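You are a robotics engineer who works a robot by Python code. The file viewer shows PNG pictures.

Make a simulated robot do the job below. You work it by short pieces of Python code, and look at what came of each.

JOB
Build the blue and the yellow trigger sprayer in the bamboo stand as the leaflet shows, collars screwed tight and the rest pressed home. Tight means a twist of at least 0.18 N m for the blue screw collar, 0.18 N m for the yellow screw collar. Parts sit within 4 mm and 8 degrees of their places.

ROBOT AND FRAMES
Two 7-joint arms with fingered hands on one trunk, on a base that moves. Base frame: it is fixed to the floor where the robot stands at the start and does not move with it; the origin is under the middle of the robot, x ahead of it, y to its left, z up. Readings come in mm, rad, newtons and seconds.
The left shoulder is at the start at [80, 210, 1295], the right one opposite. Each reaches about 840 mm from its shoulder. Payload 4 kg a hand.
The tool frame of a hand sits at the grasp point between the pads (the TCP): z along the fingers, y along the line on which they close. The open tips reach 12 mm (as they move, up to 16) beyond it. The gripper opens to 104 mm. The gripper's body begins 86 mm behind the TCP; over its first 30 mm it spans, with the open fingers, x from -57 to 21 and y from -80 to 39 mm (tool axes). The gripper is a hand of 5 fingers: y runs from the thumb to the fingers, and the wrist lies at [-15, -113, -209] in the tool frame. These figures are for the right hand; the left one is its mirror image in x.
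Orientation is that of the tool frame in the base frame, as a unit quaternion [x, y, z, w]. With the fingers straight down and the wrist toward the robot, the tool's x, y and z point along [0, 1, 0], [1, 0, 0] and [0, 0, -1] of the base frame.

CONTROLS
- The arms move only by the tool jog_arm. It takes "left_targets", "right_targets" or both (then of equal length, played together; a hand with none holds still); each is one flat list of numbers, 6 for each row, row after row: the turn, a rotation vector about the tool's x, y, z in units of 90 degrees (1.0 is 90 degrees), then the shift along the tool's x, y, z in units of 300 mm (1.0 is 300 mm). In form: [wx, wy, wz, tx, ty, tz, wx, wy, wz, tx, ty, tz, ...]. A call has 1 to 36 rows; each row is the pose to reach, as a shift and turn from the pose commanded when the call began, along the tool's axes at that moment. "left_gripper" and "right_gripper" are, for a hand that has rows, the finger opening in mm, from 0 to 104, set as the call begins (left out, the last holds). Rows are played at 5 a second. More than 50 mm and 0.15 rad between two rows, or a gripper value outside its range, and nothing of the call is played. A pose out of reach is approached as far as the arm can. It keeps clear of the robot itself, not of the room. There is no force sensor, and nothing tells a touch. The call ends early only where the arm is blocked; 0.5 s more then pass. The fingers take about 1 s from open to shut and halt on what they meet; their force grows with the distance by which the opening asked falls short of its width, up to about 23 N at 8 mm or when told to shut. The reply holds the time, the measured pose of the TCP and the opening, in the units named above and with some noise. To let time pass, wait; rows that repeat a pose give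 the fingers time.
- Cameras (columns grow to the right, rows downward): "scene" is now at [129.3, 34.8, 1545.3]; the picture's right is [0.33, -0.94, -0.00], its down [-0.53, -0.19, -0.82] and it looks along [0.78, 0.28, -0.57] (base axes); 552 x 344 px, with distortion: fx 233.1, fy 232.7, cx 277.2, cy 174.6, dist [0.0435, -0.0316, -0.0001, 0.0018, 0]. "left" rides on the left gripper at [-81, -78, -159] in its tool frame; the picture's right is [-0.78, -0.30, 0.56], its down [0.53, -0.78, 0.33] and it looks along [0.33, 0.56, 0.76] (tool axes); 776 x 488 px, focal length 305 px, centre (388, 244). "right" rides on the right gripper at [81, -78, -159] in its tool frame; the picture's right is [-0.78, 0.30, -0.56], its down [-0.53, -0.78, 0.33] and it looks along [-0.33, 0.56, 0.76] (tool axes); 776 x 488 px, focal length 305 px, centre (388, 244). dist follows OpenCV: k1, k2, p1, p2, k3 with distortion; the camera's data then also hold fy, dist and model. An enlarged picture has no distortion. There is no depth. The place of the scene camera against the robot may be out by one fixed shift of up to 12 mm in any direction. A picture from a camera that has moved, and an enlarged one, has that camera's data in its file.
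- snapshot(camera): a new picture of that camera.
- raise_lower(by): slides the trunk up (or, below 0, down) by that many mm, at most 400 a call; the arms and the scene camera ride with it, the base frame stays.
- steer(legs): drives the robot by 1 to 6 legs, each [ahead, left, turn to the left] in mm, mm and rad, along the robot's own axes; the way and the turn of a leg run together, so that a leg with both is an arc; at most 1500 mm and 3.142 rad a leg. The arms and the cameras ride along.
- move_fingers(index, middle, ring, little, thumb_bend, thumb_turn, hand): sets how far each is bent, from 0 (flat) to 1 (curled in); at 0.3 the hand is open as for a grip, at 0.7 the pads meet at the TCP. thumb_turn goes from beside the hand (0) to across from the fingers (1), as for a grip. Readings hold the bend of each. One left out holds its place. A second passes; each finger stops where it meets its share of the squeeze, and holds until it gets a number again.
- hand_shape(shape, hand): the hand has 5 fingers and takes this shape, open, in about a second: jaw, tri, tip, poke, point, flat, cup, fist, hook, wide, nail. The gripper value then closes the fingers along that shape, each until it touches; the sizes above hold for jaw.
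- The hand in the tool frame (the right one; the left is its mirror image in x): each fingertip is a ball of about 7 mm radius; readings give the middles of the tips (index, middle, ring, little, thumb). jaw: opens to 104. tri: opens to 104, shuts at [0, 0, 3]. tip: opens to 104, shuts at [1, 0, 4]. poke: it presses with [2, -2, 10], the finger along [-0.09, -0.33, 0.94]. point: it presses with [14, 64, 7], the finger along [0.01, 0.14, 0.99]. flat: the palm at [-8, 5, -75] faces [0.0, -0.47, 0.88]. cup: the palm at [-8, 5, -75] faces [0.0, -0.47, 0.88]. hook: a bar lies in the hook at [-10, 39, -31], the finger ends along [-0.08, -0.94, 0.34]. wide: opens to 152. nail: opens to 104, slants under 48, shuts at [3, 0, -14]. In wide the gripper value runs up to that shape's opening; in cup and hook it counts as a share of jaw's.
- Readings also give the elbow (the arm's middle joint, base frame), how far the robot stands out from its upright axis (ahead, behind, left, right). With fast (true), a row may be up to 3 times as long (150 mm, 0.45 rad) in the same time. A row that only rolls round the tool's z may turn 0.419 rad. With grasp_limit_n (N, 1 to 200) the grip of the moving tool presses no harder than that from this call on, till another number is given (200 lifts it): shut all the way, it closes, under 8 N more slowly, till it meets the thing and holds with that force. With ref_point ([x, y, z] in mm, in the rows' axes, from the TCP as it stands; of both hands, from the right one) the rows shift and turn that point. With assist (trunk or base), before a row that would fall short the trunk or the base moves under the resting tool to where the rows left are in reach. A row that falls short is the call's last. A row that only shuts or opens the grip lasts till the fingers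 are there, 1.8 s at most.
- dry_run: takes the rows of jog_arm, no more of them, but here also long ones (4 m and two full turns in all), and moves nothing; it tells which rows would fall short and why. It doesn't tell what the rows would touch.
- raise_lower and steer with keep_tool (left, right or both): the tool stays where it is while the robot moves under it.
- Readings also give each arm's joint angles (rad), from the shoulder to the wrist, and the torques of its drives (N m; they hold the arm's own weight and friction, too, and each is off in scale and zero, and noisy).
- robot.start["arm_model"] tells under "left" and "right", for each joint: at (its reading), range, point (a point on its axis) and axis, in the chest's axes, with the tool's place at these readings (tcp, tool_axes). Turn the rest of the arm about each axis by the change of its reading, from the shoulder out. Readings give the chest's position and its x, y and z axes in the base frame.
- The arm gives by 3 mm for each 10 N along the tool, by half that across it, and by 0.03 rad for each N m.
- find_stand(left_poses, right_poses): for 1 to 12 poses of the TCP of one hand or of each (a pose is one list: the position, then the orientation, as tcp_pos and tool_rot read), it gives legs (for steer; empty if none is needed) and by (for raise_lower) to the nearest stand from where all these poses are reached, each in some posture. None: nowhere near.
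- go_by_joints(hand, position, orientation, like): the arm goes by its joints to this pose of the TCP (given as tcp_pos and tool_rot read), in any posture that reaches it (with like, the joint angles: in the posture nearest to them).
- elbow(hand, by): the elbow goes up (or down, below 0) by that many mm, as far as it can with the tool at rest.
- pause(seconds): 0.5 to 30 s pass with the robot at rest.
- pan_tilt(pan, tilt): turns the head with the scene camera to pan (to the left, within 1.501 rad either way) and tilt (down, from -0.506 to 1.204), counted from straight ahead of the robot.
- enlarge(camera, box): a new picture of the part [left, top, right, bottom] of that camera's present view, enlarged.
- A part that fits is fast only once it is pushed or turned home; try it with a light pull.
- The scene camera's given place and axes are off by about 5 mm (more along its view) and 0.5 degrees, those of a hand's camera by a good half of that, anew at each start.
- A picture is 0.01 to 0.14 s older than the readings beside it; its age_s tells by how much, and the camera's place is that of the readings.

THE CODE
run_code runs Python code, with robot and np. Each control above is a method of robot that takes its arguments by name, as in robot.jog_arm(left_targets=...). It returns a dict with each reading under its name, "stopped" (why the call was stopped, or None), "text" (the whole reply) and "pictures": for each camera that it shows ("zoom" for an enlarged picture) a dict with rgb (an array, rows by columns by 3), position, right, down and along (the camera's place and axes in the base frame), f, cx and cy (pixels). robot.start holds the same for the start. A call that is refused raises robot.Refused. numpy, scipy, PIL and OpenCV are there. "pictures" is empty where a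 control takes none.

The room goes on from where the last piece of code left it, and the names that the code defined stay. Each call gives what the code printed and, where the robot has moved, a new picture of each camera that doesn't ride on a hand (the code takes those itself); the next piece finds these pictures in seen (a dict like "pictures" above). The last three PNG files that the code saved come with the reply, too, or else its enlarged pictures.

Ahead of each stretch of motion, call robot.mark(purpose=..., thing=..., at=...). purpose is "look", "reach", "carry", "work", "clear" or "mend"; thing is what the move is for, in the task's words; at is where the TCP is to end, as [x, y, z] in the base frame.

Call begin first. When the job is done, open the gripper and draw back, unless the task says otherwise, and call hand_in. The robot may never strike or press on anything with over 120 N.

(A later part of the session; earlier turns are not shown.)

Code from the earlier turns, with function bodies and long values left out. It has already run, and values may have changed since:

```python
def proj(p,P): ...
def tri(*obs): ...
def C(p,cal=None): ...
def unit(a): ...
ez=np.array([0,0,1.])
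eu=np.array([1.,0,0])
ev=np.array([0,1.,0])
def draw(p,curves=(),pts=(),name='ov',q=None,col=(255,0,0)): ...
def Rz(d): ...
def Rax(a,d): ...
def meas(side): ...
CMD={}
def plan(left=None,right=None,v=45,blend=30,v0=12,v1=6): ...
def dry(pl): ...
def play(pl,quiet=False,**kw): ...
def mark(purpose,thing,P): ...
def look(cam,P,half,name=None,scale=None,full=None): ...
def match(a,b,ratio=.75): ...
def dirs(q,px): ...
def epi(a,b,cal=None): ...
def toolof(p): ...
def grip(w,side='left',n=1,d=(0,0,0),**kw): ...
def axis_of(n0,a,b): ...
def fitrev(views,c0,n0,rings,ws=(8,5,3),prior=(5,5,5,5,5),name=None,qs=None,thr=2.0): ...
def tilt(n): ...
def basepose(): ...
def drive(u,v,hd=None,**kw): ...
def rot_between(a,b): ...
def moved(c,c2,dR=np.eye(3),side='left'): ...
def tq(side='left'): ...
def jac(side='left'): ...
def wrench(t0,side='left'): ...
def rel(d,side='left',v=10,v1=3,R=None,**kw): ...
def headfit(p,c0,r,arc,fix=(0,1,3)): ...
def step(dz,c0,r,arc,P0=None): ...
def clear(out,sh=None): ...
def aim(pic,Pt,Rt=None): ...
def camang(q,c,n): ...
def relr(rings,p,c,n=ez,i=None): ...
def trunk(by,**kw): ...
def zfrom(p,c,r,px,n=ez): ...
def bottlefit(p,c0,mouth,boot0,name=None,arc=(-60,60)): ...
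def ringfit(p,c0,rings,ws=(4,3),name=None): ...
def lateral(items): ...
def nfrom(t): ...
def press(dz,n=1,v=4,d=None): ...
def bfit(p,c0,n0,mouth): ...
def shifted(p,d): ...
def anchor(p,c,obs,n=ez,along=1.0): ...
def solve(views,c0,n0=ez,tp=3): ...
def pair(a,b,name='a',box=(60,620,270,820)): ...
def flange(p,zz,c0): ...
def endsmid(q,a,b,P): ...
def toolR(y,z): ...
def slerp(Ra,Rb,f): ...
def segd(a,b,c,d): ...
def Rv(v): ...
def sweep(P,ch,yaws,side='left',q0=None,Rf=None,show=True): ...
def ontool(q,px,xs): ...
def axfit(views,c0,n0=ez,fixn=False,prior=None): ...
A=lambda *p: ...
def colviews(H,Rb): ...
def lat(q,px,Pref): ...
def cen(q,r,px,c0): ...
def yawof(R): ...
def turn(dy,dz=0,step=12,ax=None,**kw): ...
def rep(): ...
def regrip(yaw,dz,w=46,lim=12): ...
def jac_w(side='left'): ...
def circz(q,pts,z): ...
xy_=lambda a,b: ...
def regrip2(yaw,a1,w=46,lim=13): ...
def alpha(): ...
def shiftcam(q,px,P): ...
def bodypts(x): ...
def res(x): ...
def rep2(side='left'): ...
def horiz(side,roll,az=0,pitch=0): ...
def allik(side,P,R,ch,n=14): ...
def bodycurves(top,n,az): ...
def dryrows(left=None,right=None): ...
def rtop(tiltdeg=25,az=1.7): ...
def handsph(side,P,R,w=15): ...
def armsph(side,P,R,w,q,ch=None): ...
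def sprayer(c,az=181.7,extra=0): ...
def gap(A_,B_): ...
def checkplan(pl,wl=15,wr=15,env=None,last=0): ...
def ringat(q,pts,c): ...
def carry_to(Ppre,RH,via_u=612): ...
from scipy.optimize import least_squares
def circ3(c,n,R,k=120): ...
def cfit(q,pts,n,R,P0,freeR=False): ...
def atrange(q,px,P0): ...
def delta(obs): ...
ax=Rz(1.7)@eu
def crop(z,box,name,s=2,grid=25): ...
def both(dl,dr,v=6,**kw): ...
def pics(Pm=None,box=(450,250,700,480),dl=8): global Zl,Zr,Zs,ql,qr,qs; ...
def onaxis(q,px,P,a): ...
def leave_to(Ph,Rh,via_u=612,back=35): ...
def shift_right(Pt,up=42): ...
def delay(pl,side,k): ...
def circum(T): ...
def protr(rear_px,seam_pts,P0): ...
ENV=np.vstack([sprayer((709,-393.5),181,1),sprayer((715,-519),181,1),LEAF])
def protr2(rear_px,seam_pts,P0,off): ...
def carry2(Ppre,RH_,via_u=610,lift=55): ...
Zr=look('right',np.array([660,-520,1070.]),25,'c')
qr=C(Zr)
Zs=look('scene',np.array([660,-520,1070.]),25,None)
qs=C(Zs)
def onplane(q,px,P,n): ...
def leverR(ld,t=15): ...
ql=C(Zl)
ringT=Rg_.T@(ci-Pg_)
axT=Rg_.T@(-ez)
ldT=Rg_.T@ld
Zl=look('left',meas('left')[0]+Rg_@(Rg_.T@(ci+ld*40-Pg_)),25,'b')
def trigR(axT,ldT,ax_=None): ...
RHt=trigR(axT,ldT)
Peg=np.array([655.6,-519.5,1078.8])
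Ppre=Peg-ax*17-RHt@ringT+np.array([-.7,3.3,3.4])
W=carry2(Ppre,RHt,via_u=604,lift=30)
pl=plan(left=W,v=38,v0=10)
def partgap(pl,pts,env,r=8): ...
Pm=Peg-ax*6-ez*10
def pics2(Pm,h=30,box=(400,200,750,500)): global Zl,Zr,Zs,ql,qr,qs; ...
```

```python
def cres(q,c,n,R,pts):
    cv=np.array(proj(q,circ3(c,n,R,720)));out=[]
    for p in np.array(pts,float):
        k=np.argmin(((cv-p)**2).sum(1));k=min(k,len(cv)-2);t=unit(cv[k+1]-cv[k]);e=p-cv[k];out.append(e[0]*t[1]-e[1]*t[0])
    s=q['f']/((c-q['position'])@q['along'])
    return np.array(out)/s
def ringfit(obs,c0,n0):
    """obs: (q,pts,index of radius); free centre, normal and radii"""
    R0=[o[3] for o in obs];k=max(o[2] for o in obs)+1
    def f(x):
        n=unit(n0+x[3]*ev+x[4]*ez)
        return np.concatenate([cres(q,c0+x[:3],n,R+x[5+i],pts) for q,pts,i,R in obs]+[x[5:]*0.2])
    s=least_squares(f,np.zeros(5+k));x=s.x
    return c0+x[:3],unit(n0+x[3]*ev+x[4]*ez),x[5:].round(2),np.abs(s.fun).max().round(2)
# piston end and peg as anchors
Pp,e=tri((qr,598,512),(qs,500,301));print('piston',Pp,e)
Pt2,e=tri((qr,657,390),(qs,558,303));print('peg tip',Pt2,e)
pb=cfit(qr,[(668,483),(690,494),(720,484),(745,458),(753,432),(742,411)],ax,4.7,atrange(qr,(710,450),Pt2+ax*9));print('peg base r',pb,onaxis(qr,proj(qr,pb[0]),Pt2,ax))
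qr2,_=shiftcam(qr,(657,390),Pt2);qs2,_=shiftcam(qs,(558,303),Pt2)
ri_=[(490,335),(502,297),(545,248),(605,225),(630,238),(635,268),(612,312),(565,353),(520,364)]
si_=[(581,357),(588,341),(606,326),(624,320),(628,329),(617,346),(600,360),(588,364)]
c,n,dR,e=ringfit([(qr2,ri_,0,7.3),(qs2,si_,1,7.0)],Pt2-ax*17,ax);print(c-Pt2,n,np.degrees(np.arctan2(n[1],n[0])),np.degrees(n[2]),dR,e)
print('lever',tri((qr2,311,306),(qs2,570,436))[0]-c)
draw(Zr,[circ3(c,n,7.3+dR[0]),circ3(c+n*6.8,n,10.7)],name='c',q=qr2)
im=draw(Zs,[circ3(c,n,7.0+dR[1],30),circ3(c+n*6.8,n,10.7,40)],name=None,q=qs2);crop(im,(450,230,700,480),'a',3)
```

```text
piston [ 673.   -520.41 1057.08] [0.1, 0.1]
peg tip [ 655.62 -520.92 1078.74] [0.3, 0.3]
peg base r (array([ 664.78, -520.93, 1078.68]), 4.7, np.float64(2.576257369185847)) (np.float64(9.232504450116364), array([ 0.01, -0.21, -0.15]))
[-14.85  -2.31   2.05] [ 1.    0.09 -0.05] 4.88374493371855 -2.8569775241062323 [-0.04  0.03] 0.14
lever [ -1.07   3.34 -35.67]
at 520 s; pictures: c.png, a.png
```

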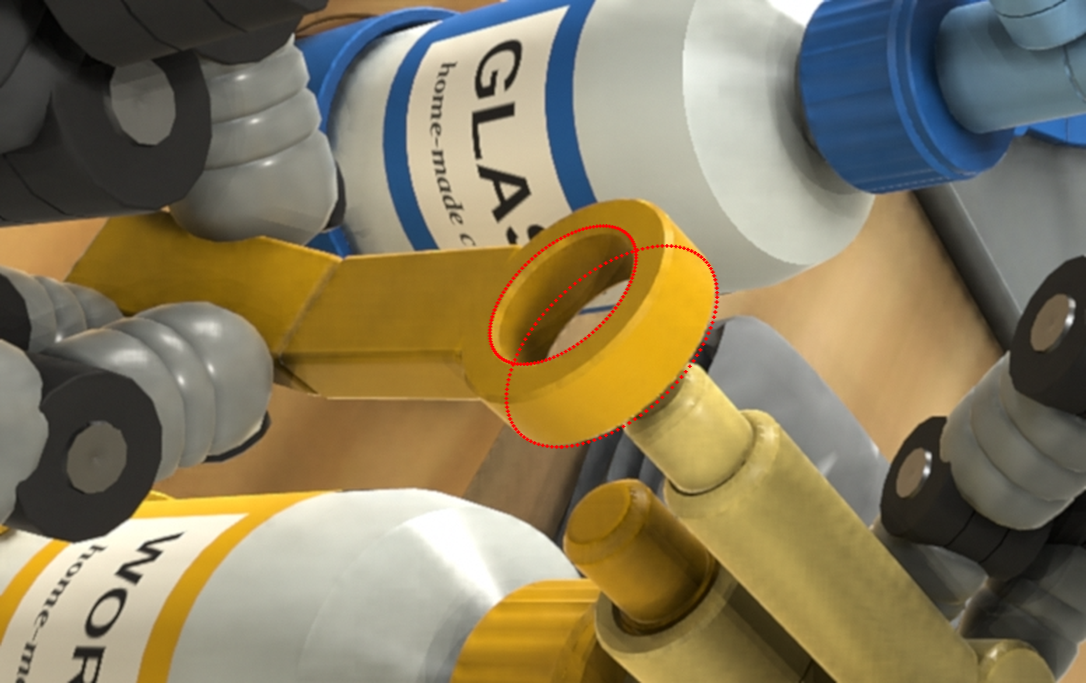

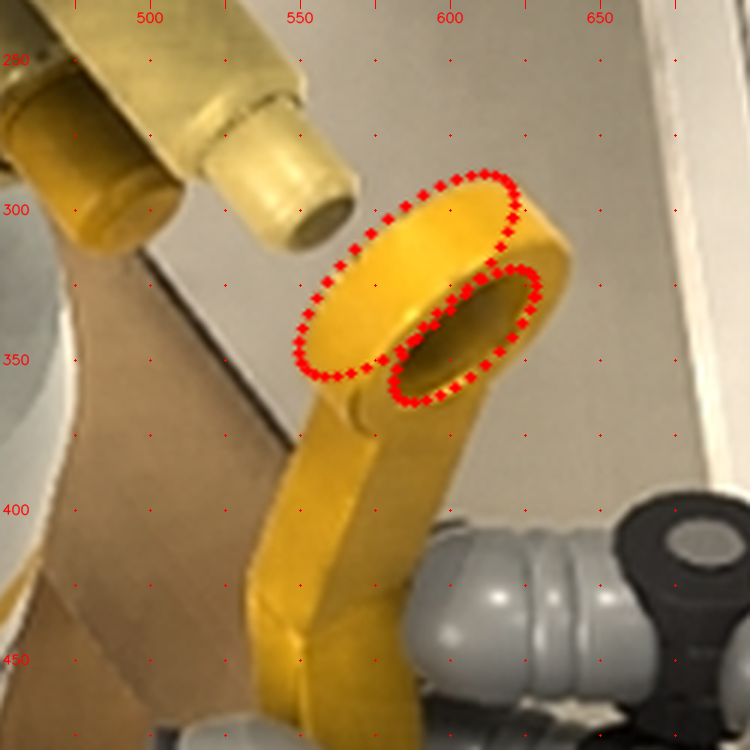

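```python
def about(c,D,d=(0,0,0),side='left'):
    """commanded pose after turning by D about the (measured) point c and shifting by d"""
    p,R=CMD[side];cc=c+(p-meas(side)[0]);return cc+D@(p-cc)+np.array(d,float),D@R
D=Rz(-2.5)@Rax(ev,-2.2)@Rax(eu,-4.5)
p1,R1=about(c+n*3.4,D,ax*4+np.array([0,1.6,-1.9]))
p2=p1+ax*10
T0=tq('left');TR0=tq('right')
mark('work','yellow trigger',p2+ax*11)
play(plan(left=[(p1,R1),(p2,R1)],v=9,v0=5,v1=4,blend=1),quiet=True);rep2('left')
pics2(Pm+ax*10);crop(Zr,(400,130,820,520),'c',2)
```

```text
tcp [ 649.6 -521.7 1030.5] m-c [ 3.1 -2.4 -3.4] F [-0.3  0.6 -0.3] open 6.8
at 522 s; pictures: scene, b.png, a.png, c.png
```

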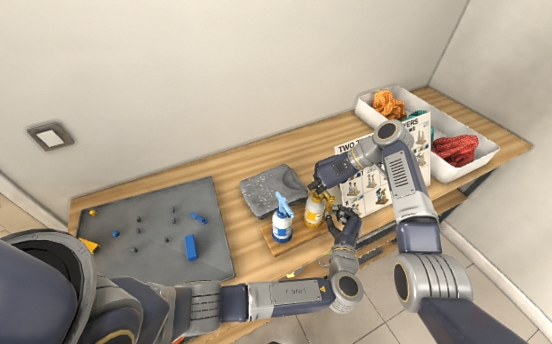

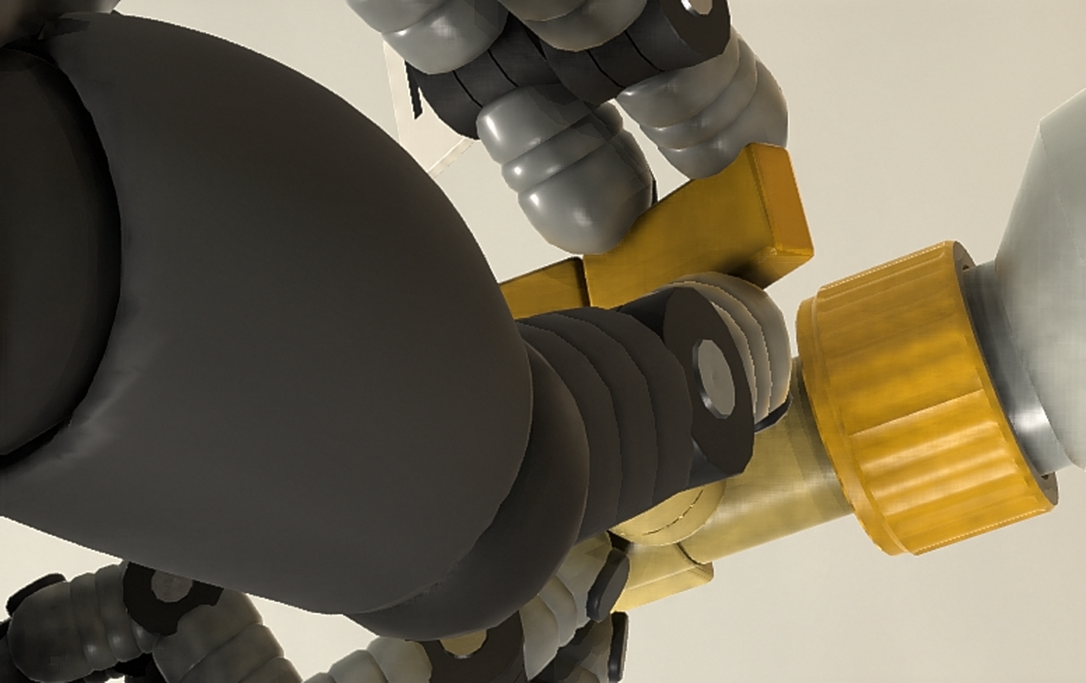

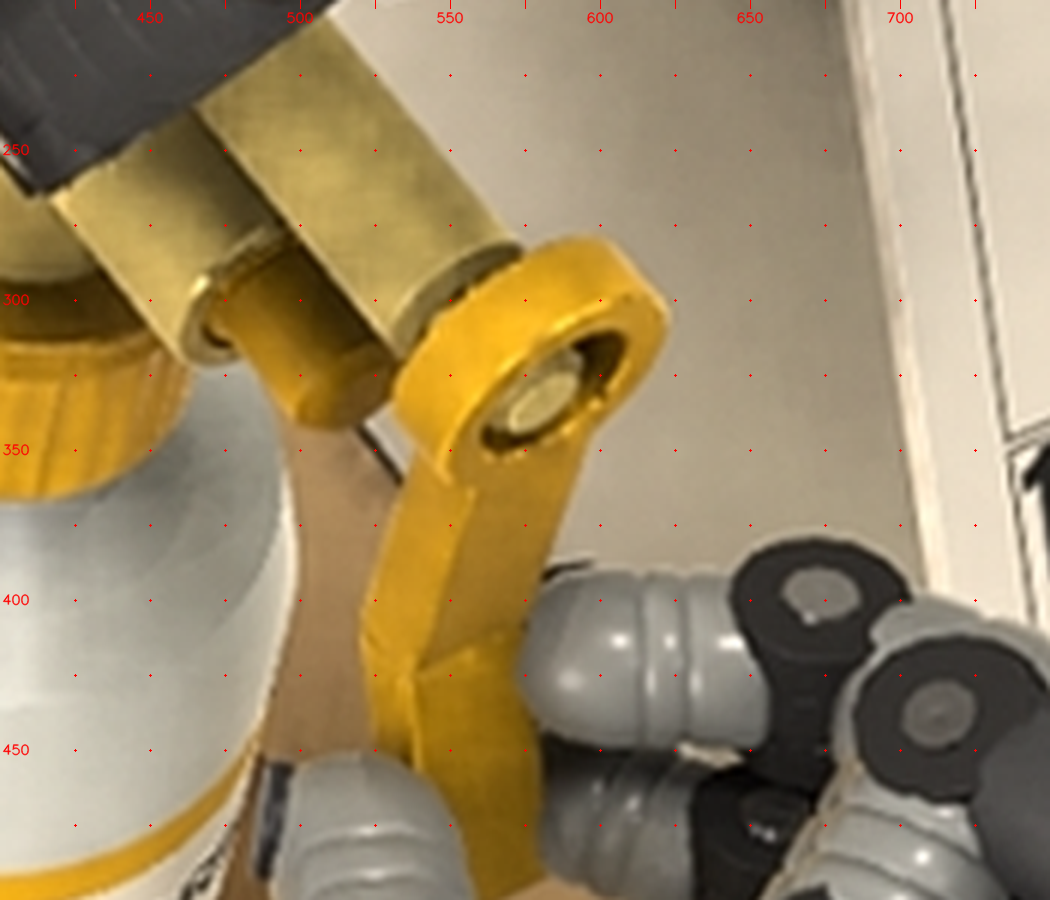

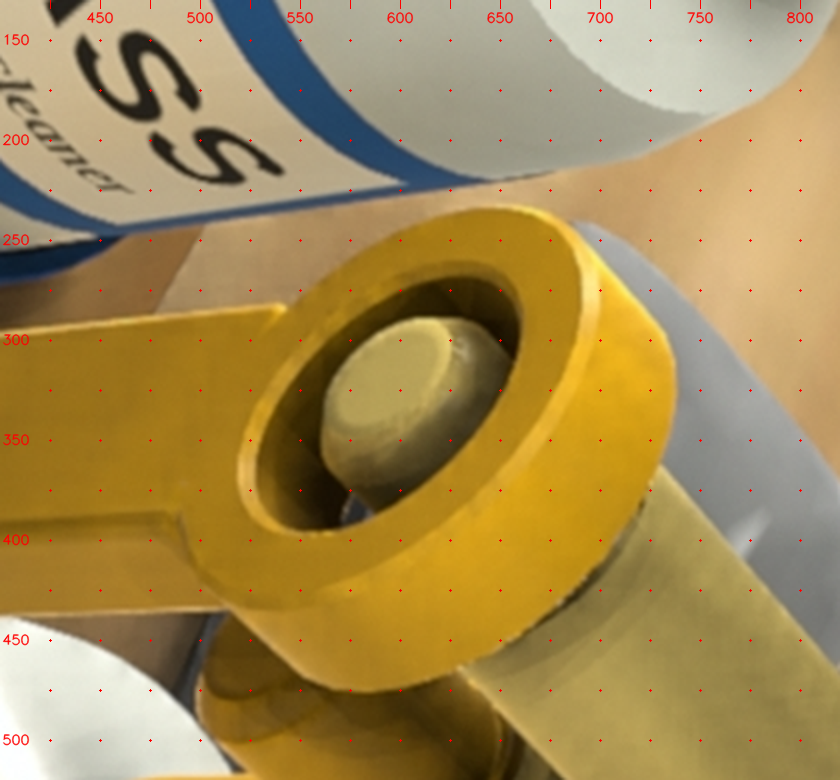

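```python
Pt2,e=tri((qr,595,316),(qs,581,333));print(Pt2,e)
qr2,_=shiftcam(qr,(595,316),Pt2);qs2,_=shiftcam(qs,(581,333),Pt2)
ri_=[(519,365),(531,328),(572,283),(630,260),(655,272),(661,300),(640,343),(595,384),(550,396)]
si_=[(560,346),(567,331),(585,316),(604,310),(608,318),(597,335),(580,348),(567,352)]
c,n,dR,e=ringfit([(qr2,ri_,0,7.3),(qs2,si_,1,7.0)],Pt2,ax);print(c-Pt2,n,np.degrees(np.arctan2(n[1],n[0])),np.degrees(n[2]),dR,e)
print('lever',tri((qr2,335,341),(qs2,556,417))[0]-c)
crop(Zr,(200,200,620,520),'c',2)
```

```text
[ 655.68 -520.64 1078.61] [0.2, 0.2]
[ 0.2  -1.05 -0.17] [ 1.    0.05 -0.01] 2.980783918867129 -0.6349421380652934 [-0.07 -0.04] 0.08
lever [ -0.47   1.61 -34.07]
at 522 s; pictures: c.png
```

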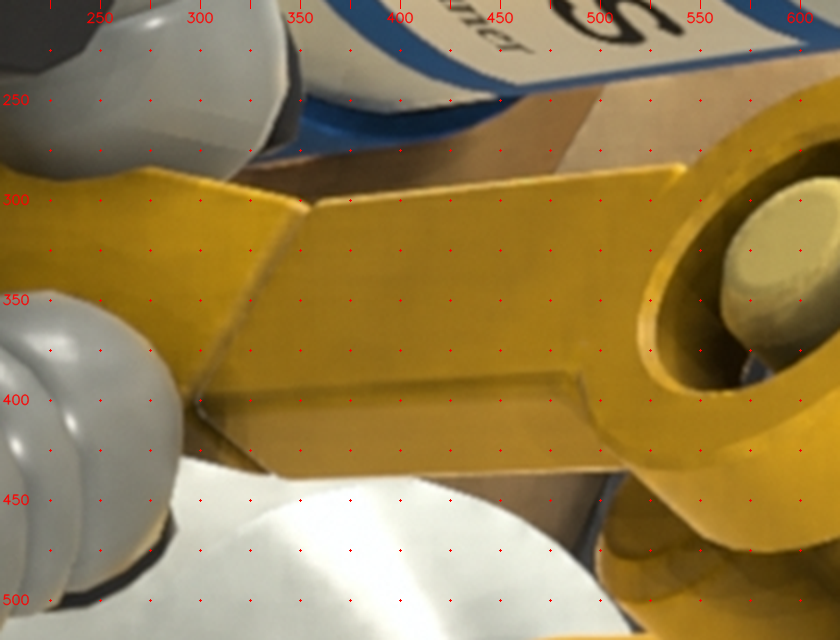

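```python
print('lever',tri((qr2,327,351),(qs2,556,417))[0]-c)
p,R=CMD['left'];p1=p+np.array([0.3,1.0,0.2]);p2=p1+ax*5
play(plan(left=[(p1,R),(p2,R)],v=5,v0=4,v1=3,blend=.3),quiet=True);rep2('left')
pics2(Pm+ax*10);crop(Zr,(300,130,850,560),'c',2)
```

```text
lever [  0.11   0.96 -35.32]
tcp [ 653.4 -522.1 1031.7] m-c [ 1.6 -3.9 -2.4] F [-0.3  0.7 -0.1] open 6.8
at 523 s; pictures: scene, b.png, a.png, c.png
```

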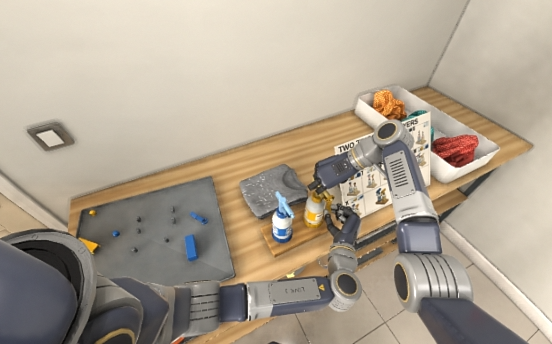

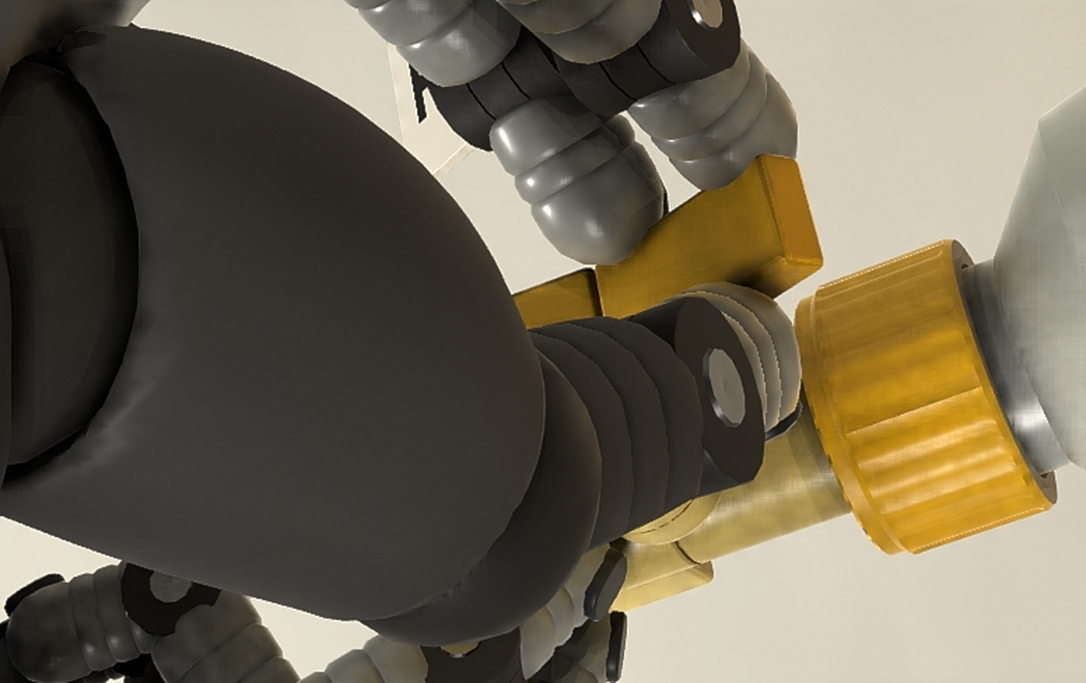

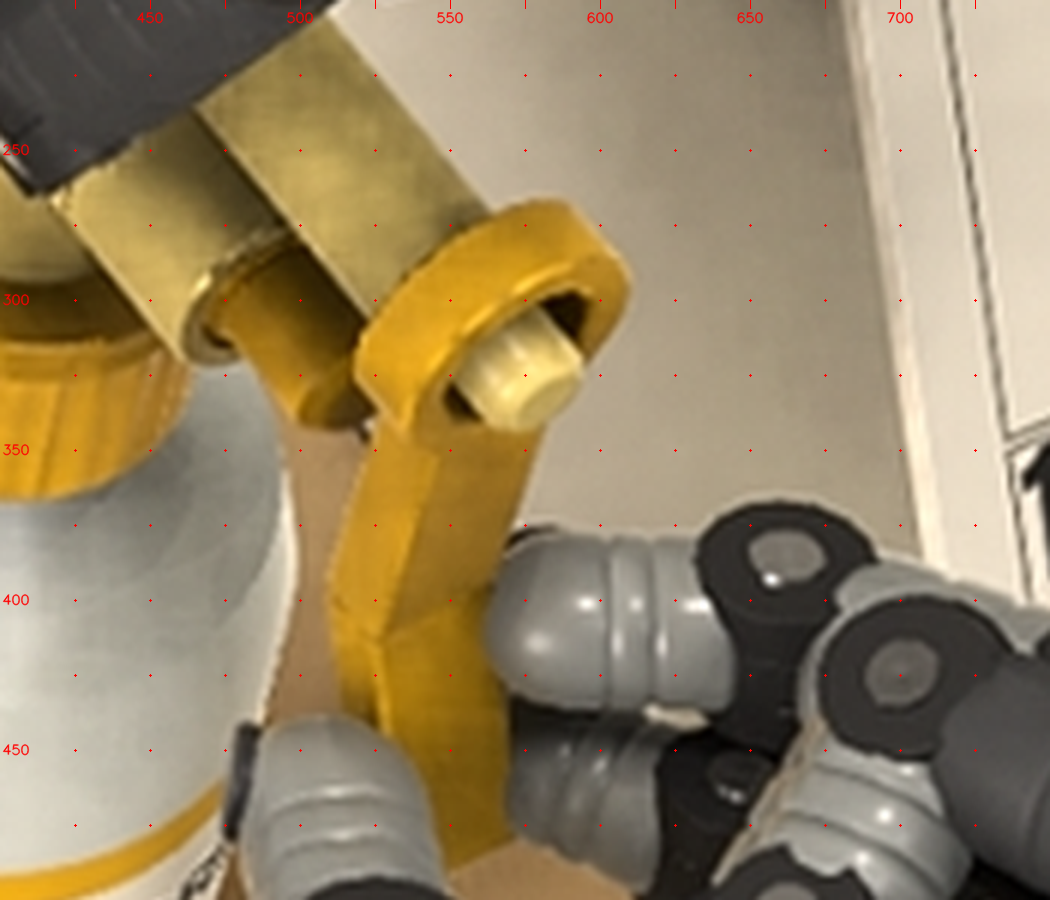

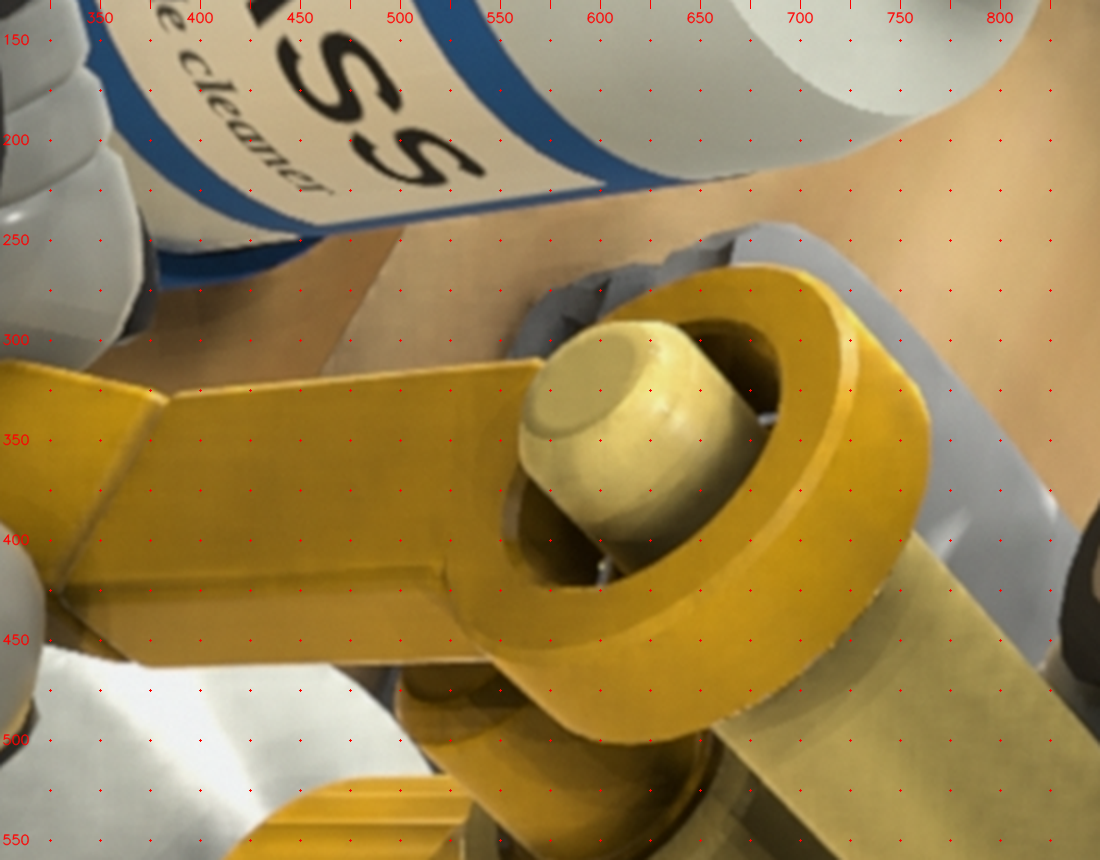

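```python
rel(ax*7,v=5,v1=3,quiet=True);rep2('left');rep2('right')
pics2(Pm+ax*10);crop(Zr,(300,230,850,660),'c',2)
```

```text
tcp [ 658.8 -521.  1030.7] m-c [ 0.1 -3.  -3.4] F [ 0.5  0.2 -0.1] open 6.8
tcp [ 712.9 -519.6 1078.3] m-c [-0.9  0.6  0.9] F [-0.3 -0.  -0.9] open 13.0
at 523 s; pictures: scene, b.png, a.png, c.png
```

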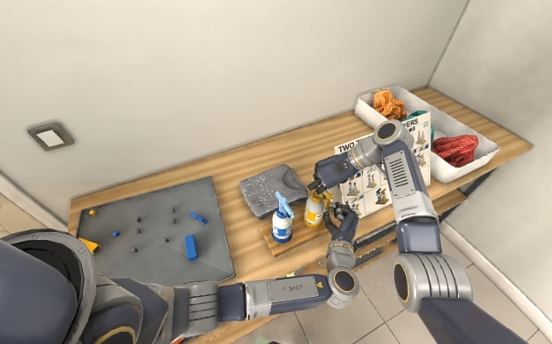

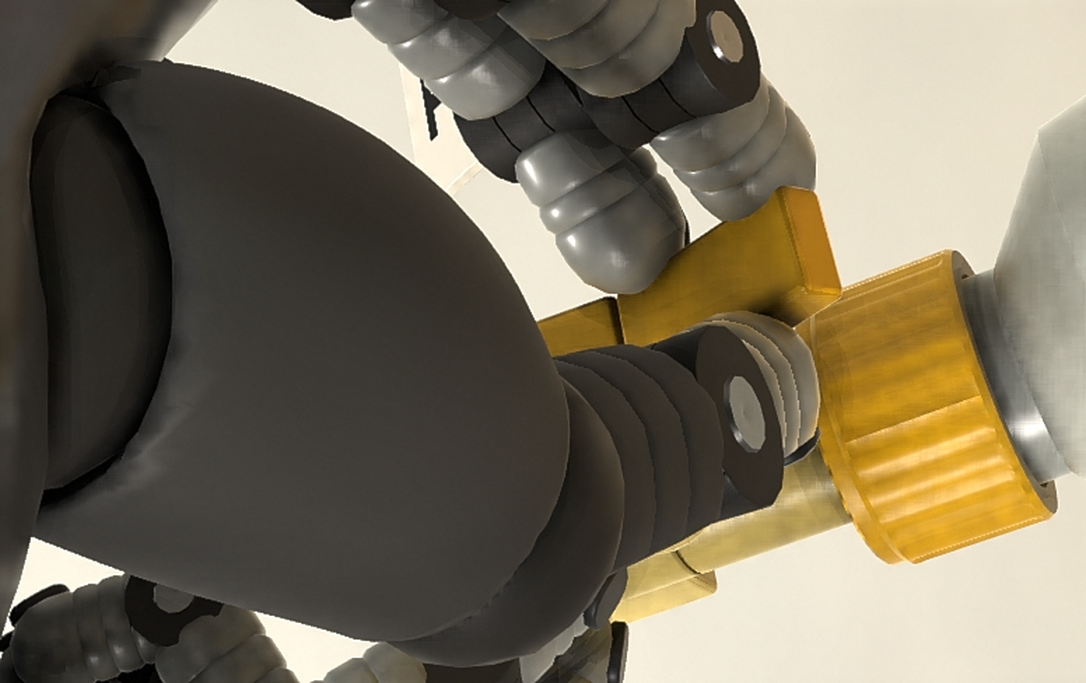

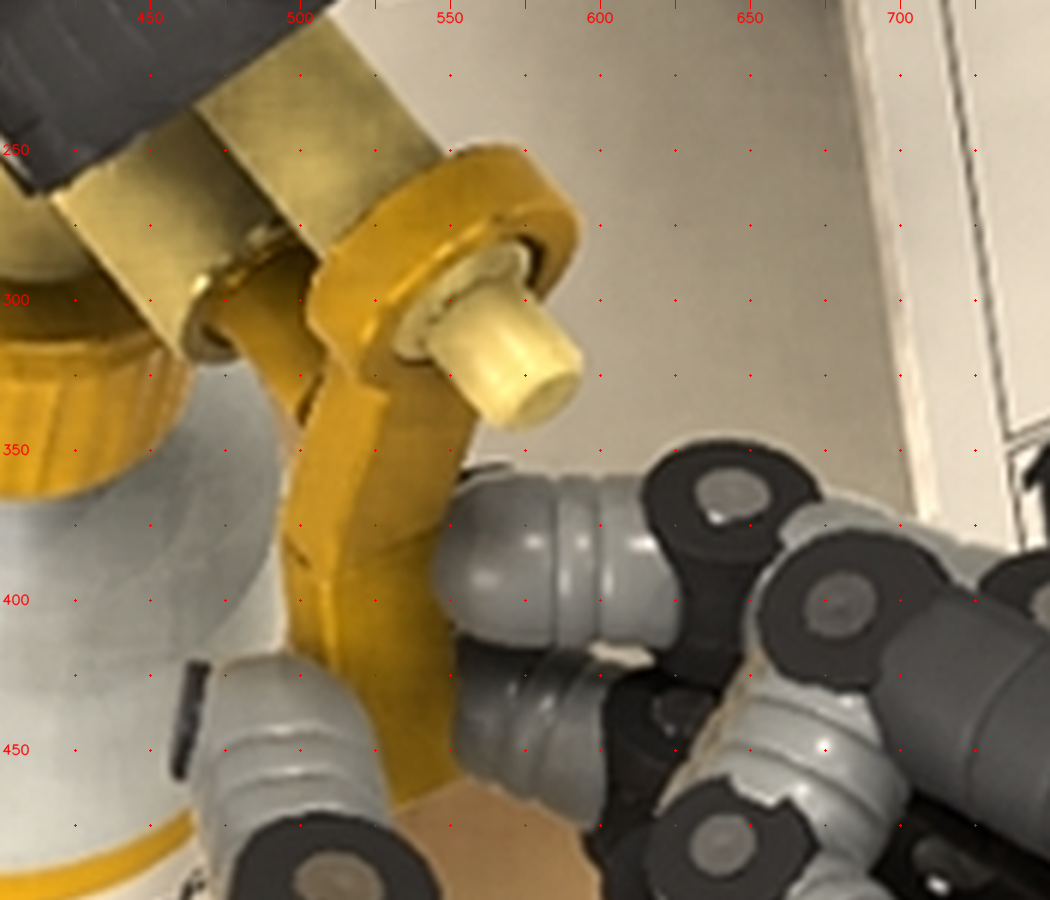

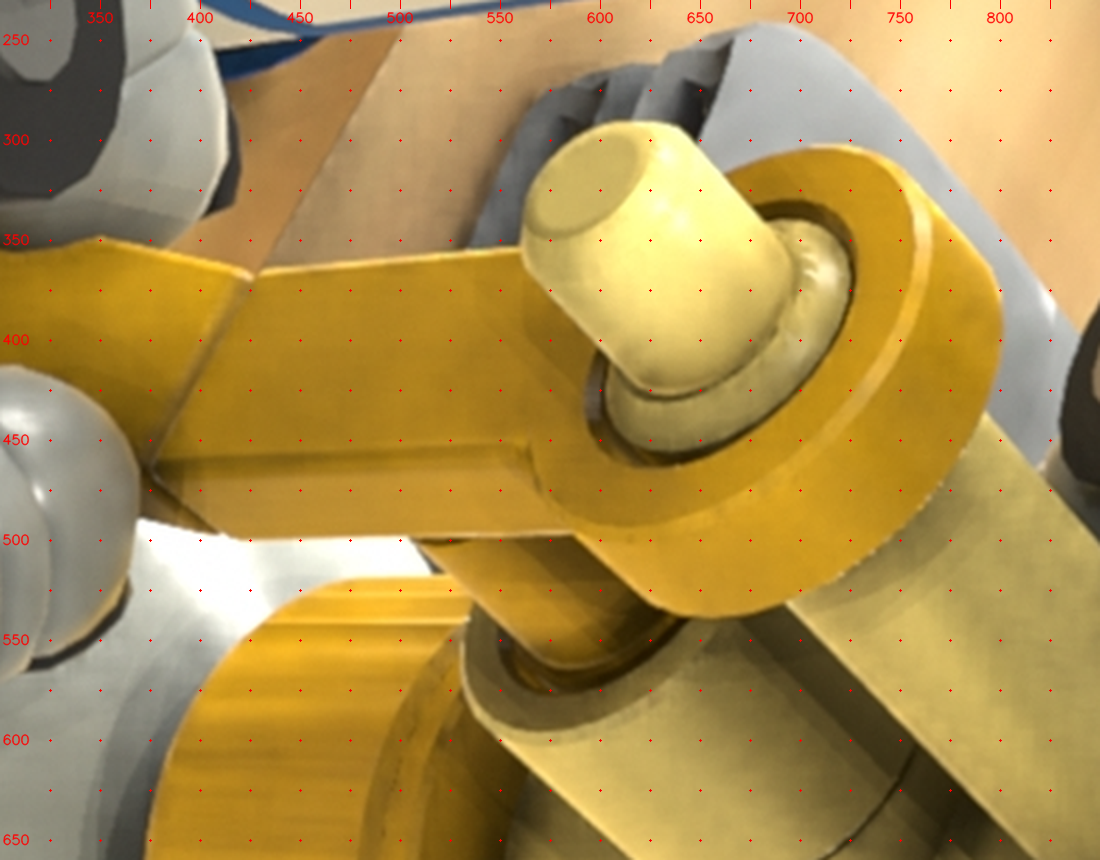

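```python
Zr_a=Zr
pc=np.array([673,-520.4,1056.])
p1,R1=about(pc,Rax(ev,2.0),ax*5.5)
p2,R2=CMD['right']
play(plan(left=[(p1,R1)],right=[(p2-ax*3,R2)],v=5,v0=4,v1=3),quiet=True,grasp_limit_n=18)
rep2('left');rep2('right')
pics2(Pm+ax*10);crop(Zr,(300,230,850,660),'c',2)
```

```text
tcp [ 658.6 -520.7 1030.5] m-c [-4.7 -3.  -4.1] F [ 7.1  0.6 -0.7] open 4.7
tcp [ 710.9 -519.4 1078.6] m-c [0.1 0.9 1.2] F [-4.3 -1.  -1.4] open 12.5
at 524 s; pictures: scene, b.png, a.png, c.png
```

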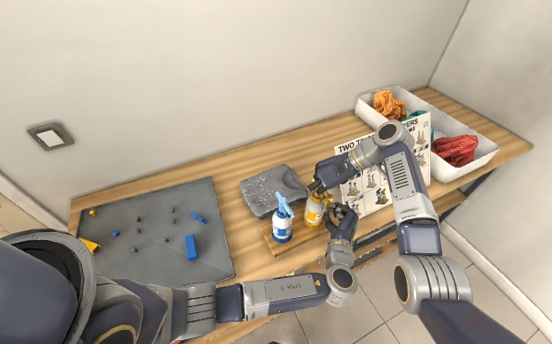

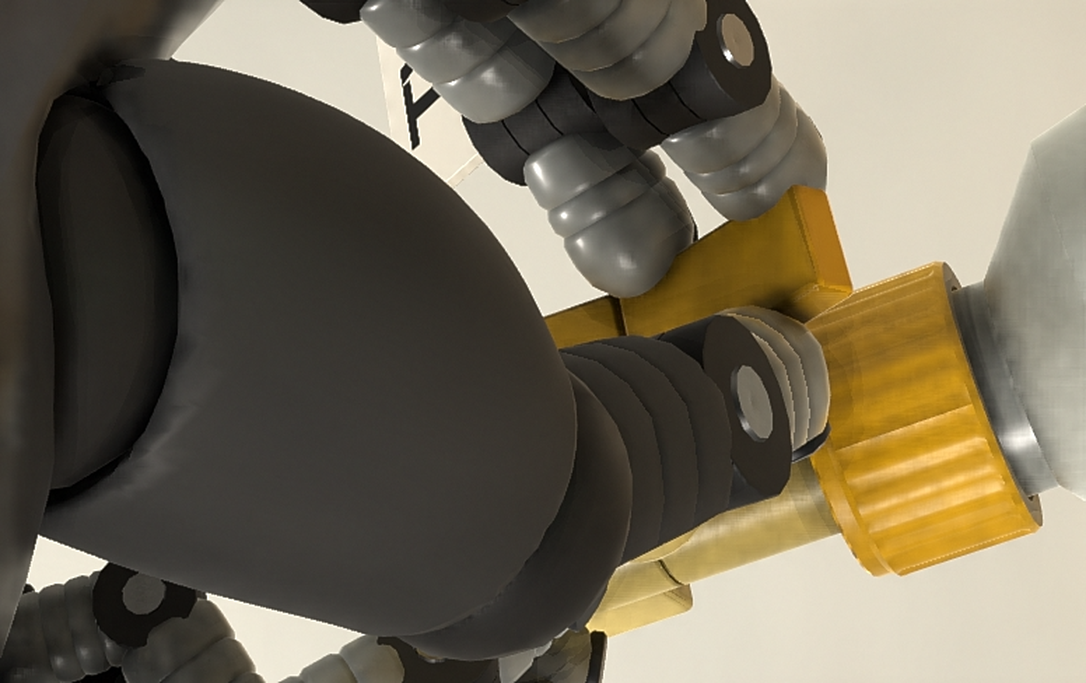

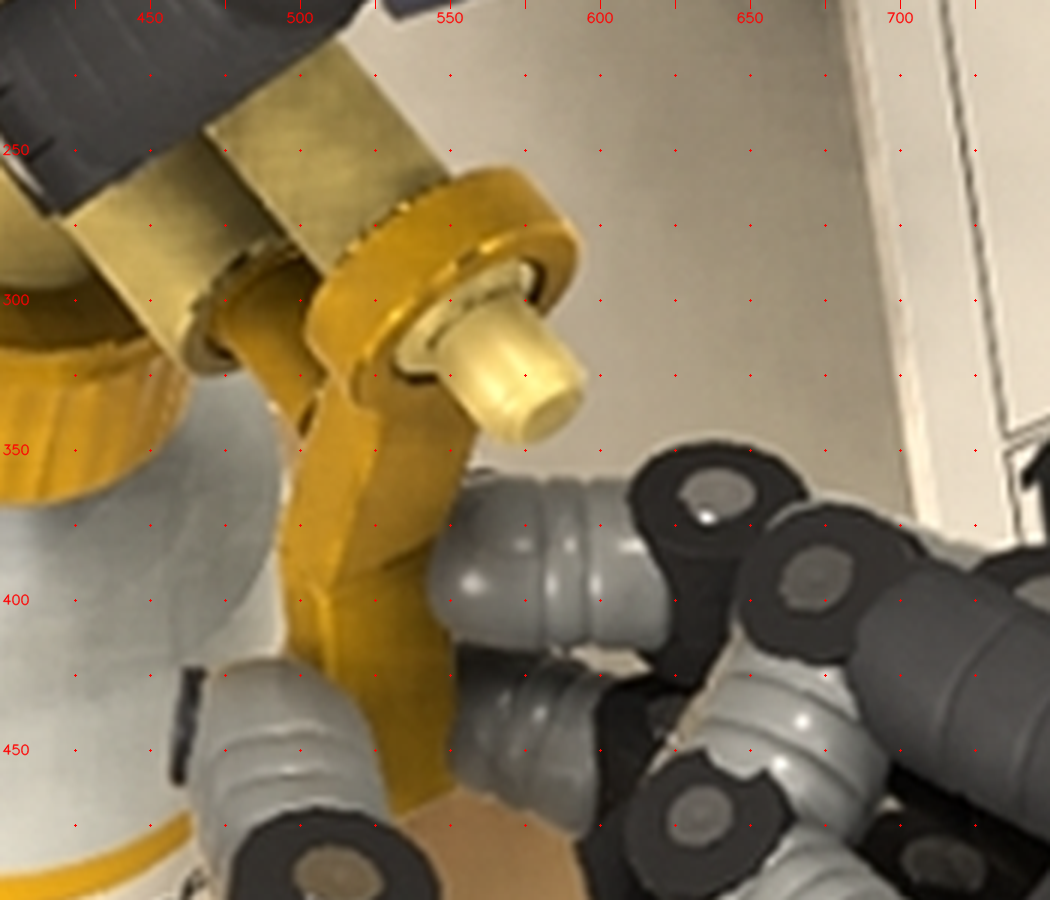

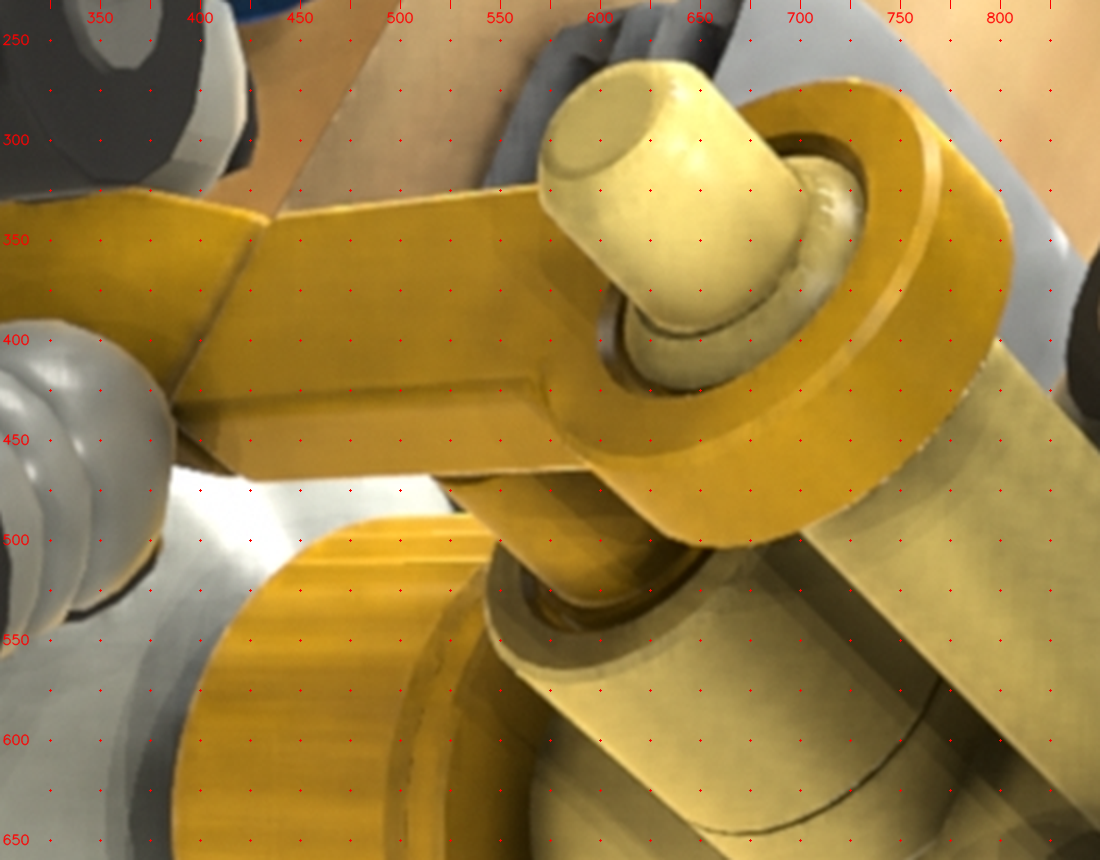

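```python
Zr_b=Zr
p1,R1=about(pc,Rax(ev,1.0),ax*3.5+ez*.4)
p2,R2=CMD['right']
play(plan(left=[(p1,R1)],right=[(p2-ax*2.5,R2)],v=5,v0=4,v1=3),quiet=True)
rep2('left');rep2('right')
pics2(Pm+ax*10);crop(Zr,(300,200,850,630),'c',2)
```

```text
tcp [ 660.3 -520.1 1030.7] m-c [-6.1 -2.4 -4.5] F [ 9.2 -0.2  0.8] open 4.8
tcp [ 710.  -520.6 1078.5] m-c [ 1.7 -0.3  1.1] F [-6.5 -1.4 -2.3] open 12.2
at 525 s; pictures: scene, b.png, a.png, c.png
```

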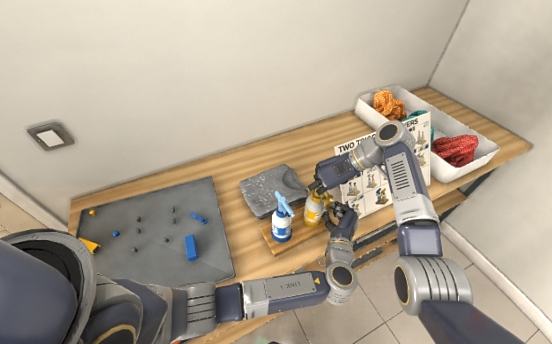

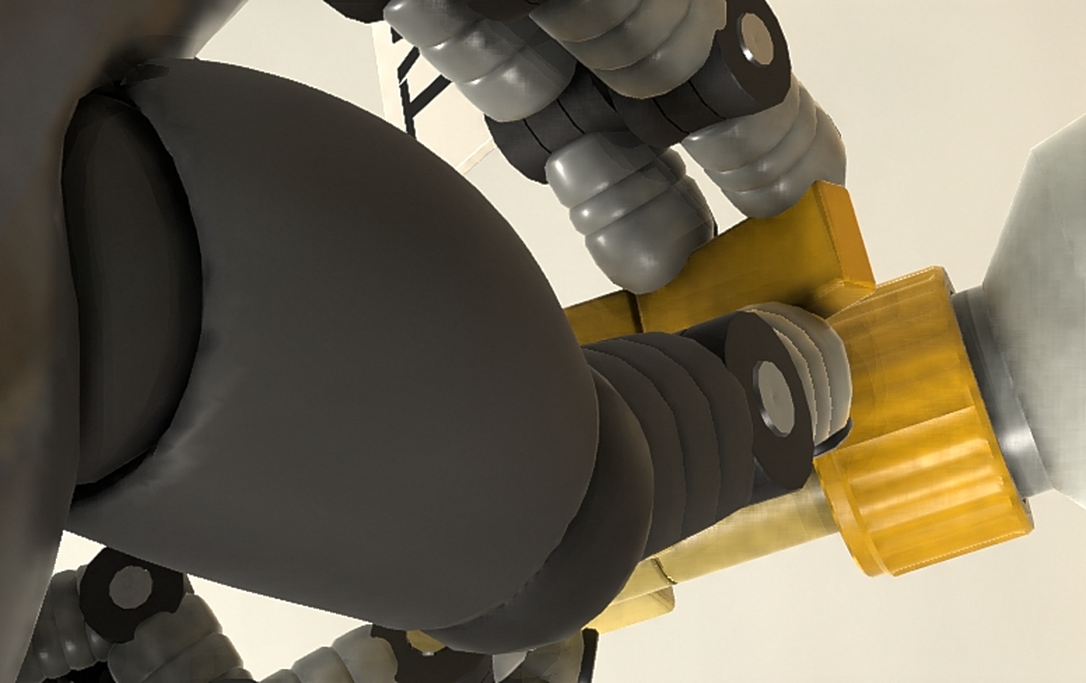

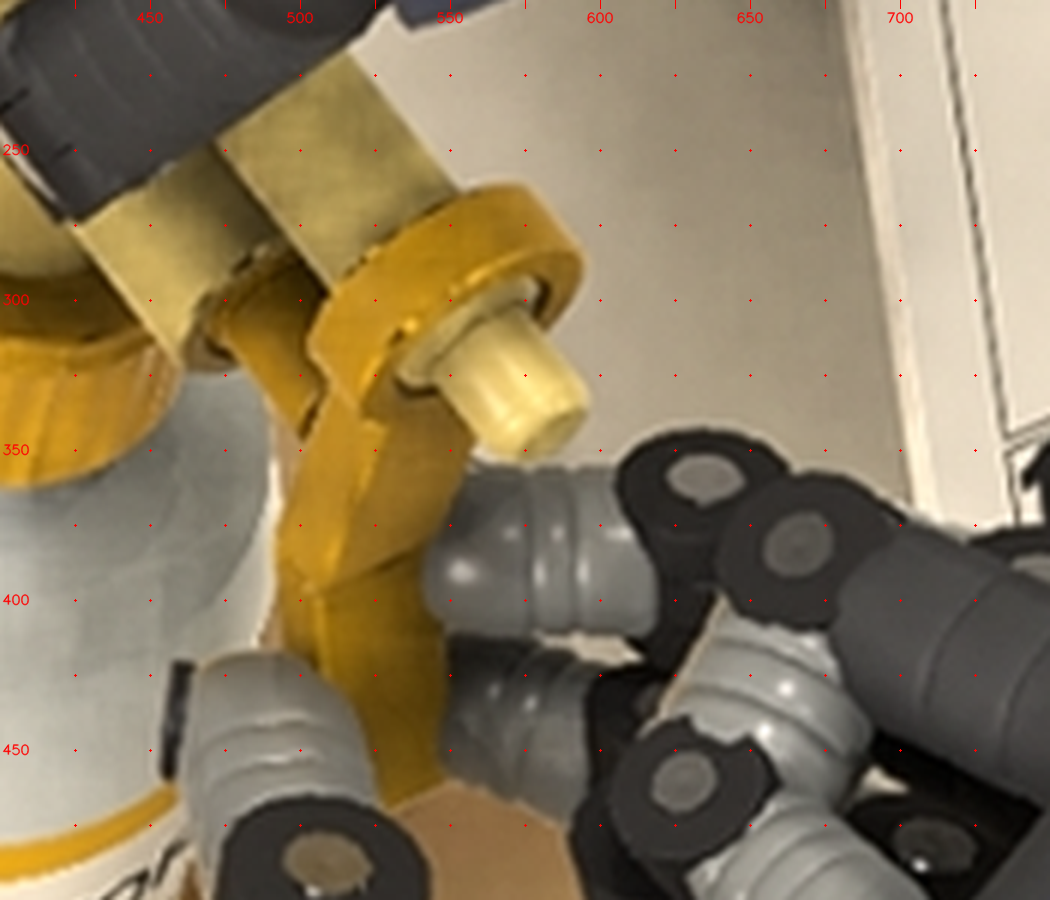

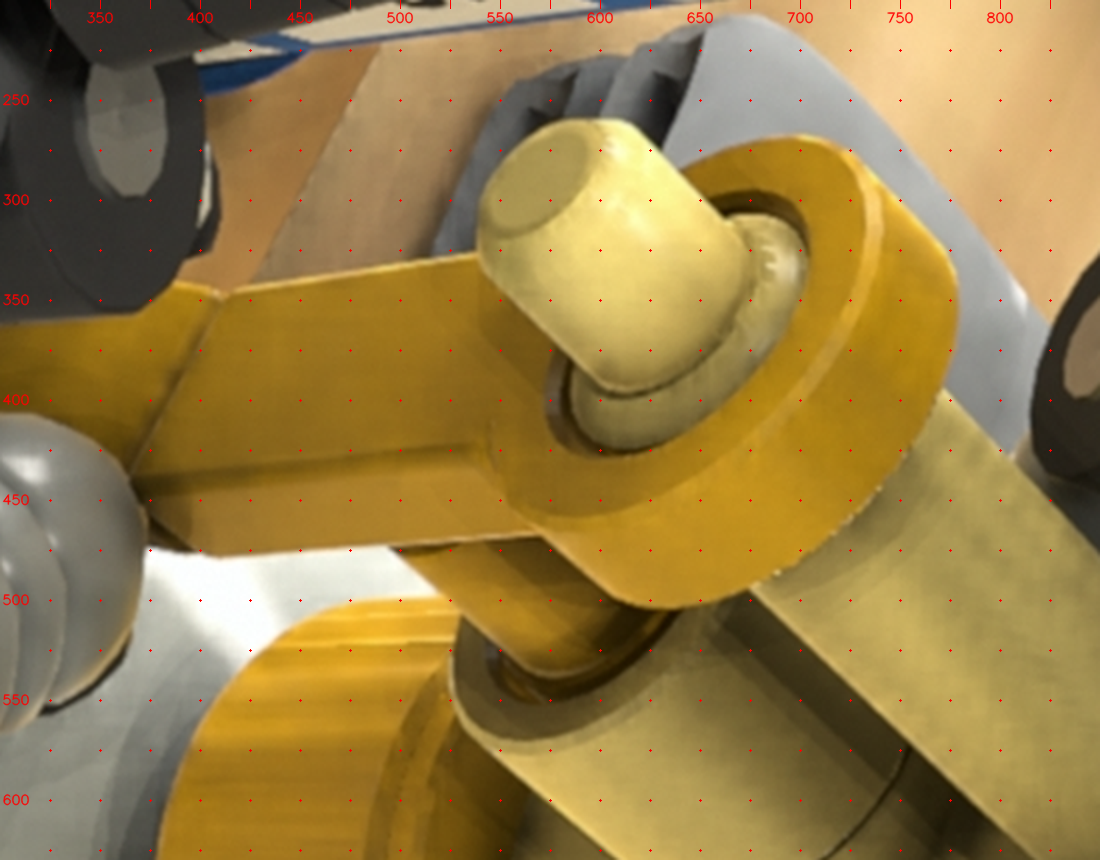

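```python
Zr_c=Zr
p1,R1=about(pc,Rax(ev,-3.0),-ax*12)
p2,R2=CMD['right']
play(plan(left=[(p1,R1)],right=[(p2+ax*6.5,R2)],v=8,v0=4,v1=3),quiet=True)
rep2('left');rep2('right')
pics2(Pm+ax*10);crop(Zr,(300,200,850,630),'c',2)
```

```text
tcp [ 658.9 -521.3 1032.8] m-c [ 3.1 -3.2 -1.8] F [-4.5  1.3  1.4] open 4.3
tcp [ 712.6 -519.6 1078.2] m-c [-2.2  0.6  0.8] F [ 1.2  0.6 -0.9] open 13.0
at 526 s; pictures: scene, b.png, a.png, c.png
```

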